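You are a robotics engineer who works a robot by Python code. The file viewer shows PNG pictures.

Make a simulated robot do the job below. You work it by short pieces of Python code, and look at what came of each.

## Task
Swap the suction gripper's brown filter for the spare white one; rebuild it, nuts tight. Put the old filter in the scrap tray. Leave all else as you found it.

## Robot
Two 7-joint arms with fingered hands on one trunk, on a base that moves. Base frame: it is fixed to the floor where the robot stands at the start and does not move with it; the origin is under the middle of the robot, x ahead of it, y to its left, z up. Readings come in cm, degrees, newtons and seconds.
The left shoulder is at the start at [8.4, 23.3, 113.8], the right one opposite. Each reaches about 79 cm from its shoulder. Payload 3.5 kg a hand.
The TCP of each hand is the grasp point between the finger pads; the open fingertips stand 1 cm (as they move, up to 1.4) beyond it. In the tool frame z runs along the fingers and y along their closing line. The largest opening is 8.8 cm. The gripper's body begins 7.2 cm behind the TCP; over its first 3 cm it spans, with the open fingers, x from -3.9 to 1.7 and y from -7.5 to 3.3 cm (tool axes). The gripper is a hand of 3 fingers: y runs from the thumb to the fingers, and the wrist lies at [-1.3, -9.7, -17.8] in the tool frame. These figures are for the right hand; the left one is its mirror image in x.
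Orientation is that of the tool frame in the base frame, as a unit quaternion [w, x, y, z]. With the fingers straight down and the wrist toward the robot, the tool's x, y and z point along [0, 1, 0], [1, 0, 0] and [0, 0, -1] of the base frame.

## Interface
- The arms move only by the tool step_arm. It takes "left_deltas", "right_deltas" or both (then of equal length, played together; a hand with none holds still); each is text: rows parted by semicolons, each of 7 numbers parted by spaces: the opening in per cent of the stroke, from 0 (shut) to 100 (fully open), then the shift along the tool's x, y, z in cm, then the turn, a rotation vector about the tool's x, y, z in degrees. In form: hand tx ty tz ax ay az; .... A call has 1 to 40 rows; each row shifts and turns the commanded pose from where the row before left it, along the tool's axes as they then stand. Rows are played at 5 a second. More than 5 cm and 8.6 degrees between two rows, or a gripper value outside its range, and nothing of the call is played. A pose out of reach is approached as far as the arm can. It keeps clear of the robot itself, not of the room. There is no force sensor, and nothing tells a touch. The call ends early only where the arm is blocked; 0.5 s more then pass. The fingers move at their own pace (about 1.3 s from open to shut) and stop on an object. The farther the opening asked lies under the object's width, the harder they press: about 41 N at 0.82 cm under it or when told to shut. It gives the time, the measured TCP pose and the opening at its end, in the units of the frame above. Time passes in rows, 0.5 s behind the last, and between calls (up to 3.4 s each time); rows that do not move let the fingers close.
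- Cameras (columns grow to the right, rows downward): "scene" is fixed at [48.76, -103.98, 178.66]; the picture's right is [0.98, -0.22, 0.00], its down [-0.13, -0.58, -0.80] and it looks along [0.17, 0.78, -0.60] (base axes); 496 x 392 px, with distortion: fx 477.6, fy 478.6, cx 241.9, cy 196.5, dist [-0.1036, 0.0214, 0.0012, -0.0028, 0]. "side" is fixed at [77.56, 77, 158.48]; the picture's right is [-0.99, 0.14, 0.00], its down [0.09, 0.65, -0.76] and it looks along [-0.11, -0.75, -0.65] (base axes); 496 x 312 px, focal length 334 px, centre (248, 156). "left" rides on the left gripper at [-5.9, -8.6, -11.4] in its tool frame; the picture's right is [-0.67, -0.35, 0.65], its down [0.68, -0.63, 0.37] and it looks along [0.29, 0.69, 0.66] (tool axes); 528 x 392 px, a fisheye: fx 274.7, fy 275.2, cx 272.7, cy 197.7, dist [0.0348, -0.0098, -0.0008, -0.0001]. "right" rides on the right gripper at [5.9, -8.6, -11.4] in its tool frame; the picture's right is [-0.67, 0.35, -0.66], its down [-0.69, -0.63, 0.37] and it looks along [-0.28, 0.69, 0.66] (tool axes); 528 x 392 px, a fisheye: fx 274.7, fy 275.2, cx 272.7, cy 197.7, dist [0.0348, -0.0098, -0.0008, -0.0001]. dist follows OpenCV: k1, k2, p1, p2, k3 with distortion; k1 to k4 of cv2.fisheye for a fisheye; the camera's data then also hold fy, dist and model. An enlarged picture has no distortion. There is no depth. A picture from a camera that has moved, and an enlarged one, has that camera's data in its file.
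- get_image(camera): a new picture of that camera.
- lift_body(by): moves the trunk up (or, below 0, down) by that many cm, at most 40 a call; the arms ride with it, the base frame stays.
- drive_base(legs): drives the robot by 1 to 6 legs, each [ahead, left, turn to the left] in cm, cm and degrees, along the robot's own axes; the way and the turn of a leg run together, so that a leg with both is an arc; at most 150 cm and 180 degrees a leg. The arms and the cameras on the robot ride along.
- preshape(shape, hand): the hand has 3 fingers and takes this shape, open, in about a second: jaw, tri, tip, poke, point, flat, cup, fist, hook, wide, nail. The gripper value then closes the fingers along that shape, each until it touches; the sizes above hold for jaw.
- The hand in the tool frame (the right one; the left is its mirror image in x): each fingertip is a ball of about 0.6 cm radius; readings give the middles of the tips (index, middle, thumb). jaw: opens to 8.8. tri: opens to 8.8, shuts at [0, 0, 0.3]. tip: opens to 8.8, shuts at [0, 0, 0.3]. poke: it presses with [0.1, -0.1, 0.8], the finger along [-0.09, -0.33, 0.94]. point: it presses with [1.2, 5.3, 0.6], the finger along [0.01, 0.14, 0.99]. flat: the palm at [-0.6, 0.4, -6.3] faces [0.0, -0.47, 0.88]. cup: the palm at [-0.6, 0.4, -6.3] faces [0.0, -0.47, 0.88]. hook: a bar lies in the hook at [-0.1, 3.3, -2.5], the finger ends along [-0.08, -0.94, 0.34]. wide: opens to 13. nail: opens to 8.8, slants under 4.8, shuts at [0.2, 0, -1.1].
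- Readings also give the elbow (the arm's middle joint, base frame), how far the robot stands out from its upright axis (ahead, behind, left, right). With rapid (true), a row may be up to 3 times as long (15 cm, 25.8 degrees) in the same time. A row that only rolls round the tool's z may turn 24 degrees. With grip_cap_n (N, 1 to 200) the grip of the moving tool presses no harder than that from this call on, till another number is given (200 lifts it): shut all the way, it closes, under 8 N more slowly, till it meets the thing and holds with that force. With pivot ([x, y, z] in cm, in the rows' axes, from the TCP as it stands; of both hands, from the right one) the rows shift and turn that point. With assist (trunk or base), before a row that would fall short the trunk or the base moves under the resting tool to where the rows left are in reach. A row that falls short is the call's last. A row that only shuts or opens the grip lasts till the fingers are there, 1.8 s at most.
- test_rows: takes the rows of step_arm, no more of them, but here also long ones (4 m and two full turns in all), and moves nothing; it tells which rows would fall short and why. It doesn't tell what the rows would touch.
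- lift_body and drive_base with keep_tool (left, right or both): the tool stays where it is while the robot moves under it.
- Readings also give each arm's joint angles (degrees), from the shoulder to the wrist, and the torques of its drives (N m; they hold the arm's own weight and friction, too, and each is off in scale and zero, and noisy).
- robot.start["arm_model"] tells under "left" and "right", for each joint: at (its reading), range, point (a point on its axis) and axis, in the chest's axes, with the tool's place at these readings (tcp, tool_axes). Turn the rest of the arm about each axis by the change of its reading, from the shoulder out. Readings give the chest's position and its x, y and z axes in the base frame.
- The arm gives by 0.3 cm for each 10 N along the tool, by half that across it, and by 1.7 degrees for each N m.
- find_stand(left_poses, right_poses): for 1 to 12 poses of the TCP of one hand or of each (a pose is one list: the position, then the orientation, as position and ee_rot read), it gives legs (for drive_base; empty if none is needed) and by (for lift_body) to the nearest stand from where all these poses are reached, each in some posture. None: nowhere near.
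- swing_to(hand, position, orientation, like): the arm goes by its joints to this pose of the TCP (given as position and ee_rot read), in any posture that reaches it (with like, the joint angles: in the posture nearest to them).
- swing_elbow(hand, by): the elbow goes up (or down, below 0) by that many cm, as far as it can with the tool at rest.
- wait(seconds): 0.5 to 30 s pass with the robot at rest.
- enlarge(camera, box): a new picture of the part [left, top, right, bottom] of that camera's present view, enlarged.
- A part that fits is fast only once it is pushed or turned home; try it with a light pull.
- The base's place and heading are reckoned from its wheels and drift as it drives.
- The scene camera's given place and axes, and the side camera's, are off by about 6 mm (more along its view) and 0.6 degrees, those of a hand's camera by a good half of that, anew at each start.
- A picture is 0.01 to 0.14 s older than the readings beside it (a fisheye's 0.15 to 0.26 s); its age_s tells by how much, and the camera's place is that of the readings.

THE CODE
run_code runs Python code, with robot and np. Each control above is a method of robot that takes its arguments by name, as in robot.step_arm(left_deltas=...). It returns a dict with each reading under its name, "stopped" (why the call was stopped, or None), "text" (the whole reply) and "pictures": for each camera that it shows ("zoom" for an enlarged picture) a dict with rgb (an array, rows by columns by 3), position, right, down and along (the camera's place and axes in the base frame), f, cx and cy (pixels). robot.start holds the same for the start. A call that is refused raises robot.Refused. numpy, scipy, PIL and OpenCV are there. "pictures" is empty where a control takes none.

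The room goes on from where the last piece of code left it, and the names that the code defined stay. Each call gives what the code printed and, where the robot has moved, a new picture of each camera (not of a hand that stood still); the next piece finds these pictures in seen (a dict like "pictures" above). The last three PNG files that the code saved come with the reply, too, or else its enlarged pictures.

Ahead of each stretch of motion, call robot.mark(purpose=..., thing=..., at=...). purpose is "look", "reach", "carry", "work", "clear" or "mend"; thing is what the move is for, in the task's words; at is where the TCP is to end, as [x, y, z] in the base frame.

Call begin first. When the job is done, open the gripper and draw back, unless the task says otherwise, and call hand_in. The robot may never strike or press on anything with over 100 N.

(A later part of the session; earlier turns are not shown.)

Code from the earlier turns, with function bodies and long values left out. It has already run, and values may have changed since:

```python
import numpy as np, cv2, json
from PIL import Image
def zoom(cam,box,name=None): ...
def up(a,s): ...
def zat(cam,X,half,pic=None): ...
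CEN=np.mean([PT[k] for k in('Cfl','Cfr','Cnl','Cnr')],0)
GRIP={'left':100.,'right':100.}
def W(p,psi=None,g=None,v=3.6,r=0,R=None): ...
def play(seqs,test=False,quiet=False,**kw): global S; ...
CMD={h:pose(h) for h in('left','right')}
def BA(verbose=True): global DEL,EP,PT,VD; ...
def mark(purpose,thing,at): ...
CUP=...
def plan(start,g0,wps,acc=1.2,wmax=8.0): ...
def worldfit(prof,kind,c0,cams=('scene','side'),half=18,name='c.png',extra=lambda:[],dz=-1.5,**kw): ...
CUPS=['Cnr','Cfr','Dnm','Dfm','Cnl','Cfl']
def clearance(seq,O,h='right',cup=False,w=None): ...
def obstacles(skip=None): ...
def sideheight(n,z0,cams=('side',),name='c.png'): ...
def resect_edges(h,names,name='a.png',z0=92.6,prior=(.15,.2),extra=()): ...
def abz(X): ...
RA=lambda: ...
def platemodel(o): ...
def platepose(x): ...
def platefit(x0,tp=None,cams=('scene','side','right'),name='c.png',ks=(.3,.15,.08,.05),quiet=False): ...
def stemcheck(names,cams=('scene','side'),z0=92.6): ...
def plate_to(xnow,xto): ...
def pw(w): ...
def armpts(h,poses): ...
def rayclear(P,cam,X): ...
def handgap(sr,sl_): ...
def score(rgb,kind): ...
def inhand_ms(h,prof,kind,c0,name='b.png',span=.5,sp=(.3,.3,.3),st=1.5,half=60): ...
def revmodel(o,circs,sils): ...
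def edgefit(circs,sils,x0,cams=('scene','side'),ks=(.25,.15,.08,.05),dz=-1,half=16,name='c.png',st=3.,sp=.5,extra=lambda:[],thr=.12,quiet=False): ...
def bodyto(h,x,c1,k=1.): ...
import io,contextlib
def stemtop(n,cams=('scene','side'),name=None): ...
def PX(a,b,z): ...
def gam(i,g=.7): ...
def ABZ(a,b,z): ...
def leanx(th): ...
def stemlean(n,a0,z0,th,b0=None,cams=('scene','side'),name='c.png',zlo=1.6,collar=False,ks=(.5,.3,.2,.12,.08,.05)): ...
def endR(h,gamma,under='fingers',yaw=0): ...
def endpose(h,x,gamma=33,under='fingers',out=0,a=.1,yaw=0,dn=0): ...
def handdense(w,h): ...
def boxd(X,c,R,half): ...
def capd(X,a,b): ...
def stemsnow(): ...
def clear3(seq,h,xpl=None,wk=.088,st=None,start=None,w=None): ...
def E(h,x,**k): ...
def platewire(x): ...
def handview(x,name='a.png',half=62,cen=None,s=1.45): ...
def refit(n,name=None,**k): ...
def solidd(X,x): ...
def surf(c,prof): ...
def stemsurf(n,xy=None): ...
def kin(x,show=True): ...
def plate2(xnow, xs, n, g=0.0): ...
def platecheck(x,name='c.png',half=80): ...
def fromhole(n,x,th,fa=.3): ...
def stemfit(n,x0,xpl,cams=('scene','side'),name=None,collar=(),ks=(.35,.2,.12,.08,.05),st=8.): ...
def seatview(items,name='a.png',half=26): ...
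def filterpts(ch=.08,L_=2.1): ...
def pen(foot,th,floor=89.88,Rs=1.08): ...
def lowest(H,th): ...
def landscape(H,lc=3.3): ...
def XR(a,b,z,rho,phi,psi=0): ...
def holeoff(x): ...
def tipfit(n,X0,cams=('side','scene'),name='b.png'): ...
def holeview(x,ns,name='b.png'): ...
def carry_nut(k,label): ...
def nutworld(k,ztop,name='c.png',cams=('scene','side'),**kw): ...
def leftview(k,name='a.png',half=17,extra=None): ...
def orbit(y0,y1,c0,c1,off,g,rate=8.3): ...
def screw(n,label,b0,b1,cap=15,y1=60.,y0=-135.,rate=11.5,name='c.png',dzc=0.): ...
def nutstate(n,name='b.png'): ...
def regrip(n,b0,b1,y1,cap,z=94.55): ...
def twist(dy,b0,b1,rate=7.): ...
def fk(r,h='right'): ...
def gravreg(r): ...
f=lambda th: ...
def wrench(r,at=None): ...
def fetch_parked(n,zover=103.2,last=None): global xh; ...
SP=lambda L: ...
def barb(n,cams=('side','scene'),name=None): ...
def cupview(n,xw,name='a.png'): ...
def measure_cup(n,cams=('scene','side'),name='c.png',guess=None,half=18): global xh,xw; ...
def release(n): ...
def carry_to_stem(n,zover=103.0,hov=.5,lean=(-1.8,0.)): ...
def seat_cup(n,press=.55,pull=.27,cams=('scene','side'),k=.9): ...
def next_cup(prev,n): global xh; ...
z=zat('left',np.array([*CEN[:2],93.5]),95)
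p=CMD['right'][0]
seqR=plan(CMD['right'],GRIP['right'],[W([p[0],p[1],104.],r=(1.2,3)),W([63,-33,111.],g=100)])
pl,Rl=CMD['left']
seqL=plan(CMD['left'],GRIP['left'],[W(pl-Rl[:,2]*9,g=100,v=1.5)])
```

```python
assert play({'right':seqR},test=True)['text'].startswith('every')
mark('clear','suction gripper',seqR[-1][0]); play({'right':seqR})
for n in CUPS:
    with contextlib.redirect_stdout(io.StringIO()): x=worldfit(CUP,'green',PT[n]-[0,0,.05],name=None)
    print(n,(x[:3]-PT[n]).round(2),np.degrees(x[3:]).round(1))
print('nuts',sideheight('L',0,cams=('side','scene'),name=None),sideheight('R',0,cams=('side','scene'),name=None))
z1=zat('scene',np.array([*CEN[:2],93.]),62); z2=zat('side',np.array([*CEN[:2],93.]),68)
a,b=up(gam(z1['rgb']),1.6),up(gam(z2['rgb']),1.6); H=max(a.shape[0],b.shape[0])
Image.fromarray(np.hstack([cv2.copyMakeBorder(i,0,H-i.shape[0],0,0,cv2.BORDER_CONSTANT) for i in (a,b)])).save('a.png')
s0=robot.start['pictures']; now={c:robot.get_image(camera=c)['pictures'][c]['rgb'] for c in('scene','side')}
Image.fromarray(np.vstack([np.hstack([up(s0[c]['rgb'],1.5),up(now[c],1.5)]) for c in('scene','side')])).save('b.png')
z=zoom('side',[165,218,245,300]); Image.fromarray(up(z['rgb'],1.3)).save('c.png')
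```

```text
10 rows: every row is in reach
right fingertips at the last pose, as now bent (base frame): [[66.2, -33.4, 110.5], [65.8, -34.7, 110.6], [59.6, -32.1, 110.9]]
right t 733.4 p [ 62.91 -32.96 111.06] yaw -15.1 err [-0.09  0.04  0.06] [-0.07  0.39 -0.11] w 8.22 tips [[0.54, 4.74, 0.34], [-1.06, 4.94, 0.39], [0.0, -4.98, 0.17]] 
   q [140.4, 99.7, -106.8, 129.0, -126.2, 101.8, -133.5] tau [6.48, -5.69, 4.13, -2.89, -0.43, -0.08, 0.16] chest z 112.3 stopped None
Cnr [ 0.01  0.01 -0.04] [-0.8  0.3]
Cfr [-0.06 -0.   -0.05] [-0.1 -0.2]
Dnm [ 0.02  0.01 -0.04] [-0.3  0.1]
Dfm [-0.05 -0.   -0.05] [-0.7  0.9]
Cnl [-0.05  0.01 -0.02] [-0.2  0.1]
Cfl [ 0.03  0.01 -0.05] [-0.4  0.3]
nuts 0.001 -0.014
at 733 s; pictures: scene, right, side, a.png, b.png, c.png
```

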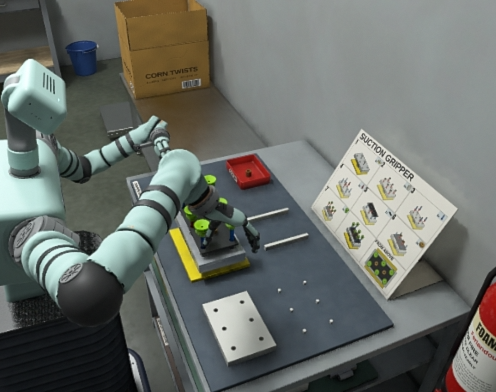

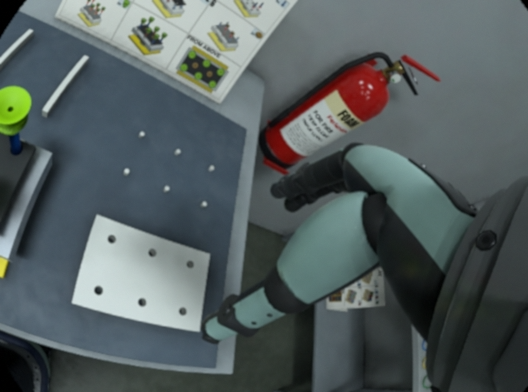

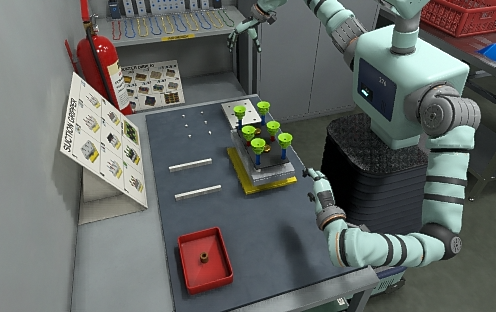

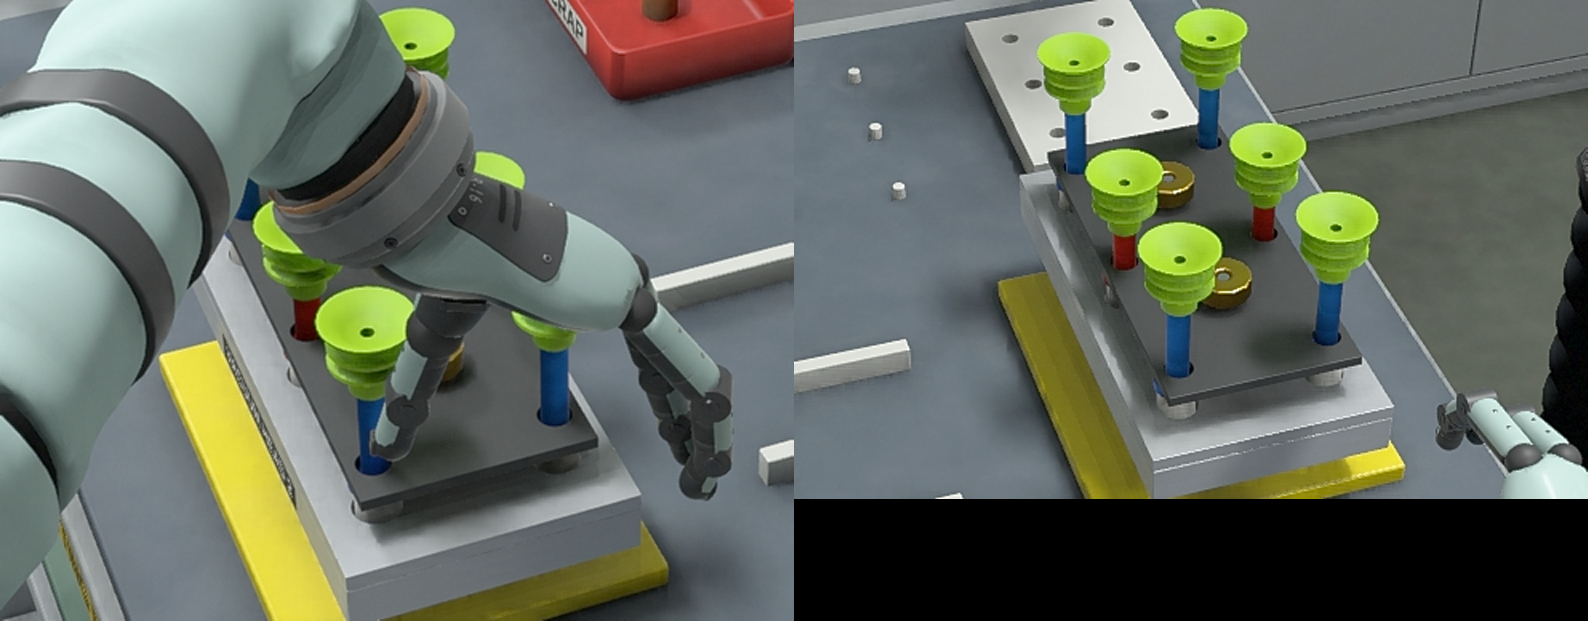

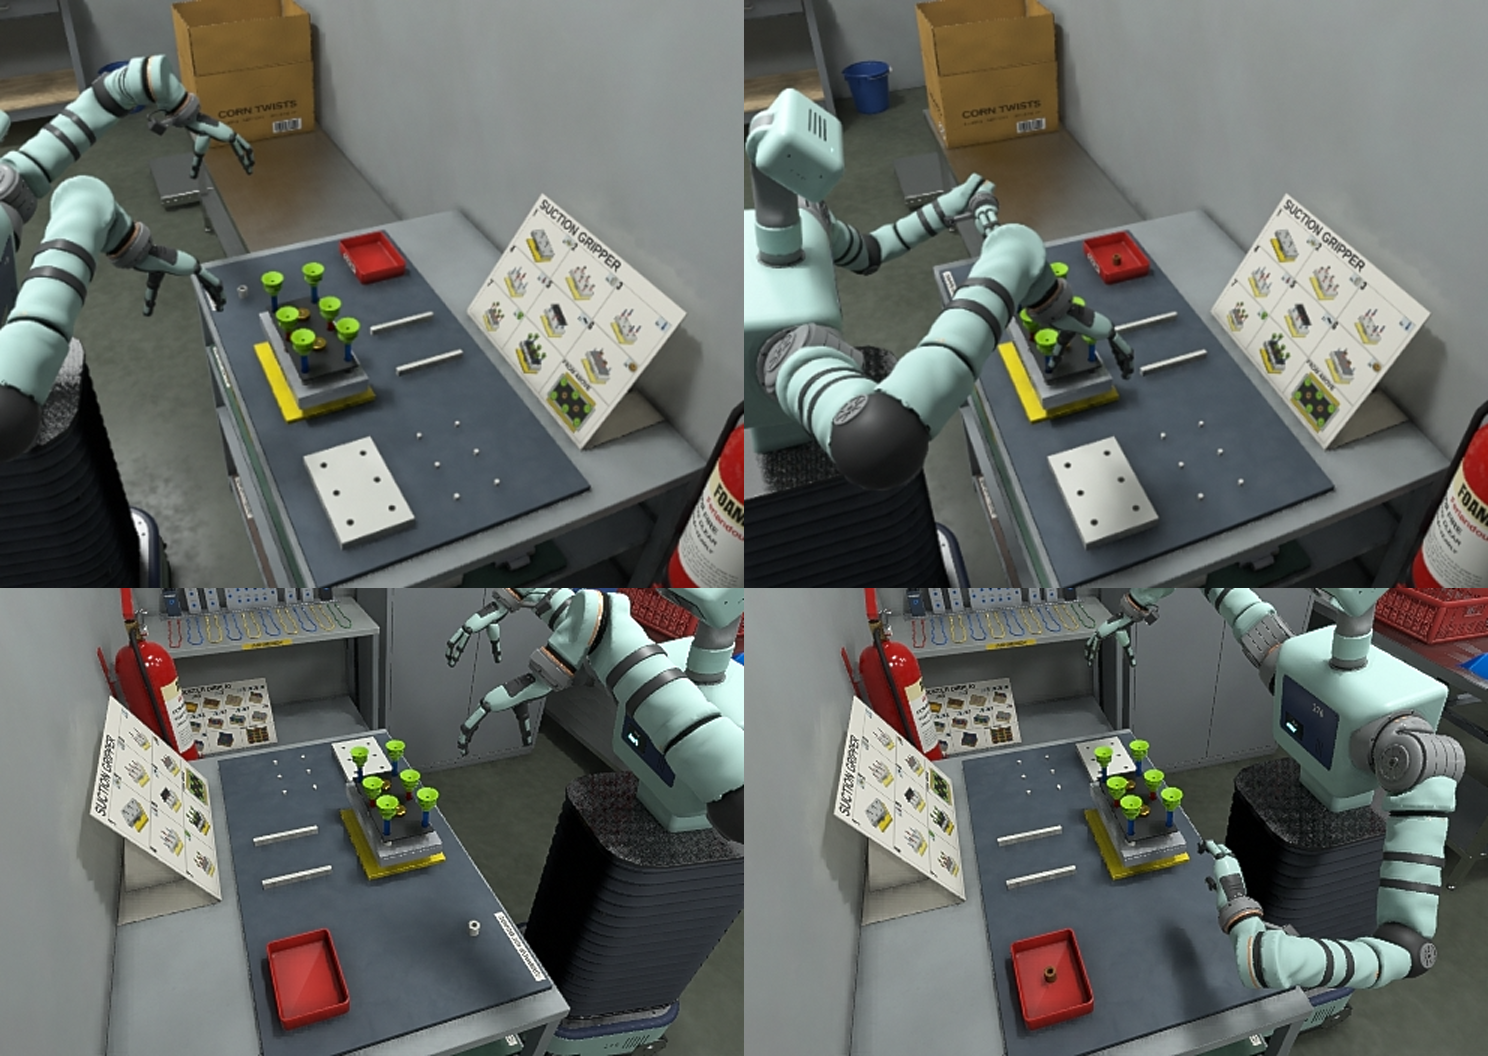

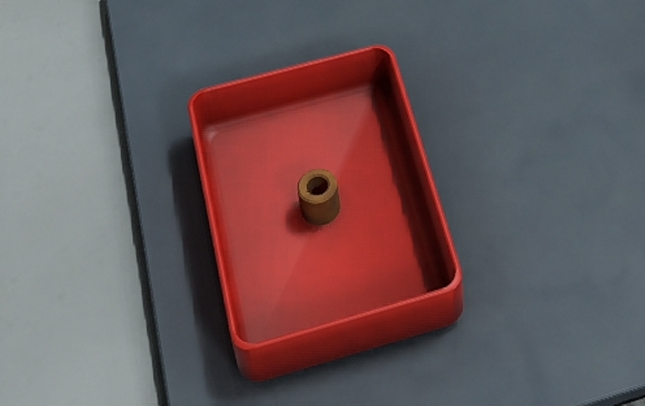

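Request:
hand_in()

```text
Handed in.
```

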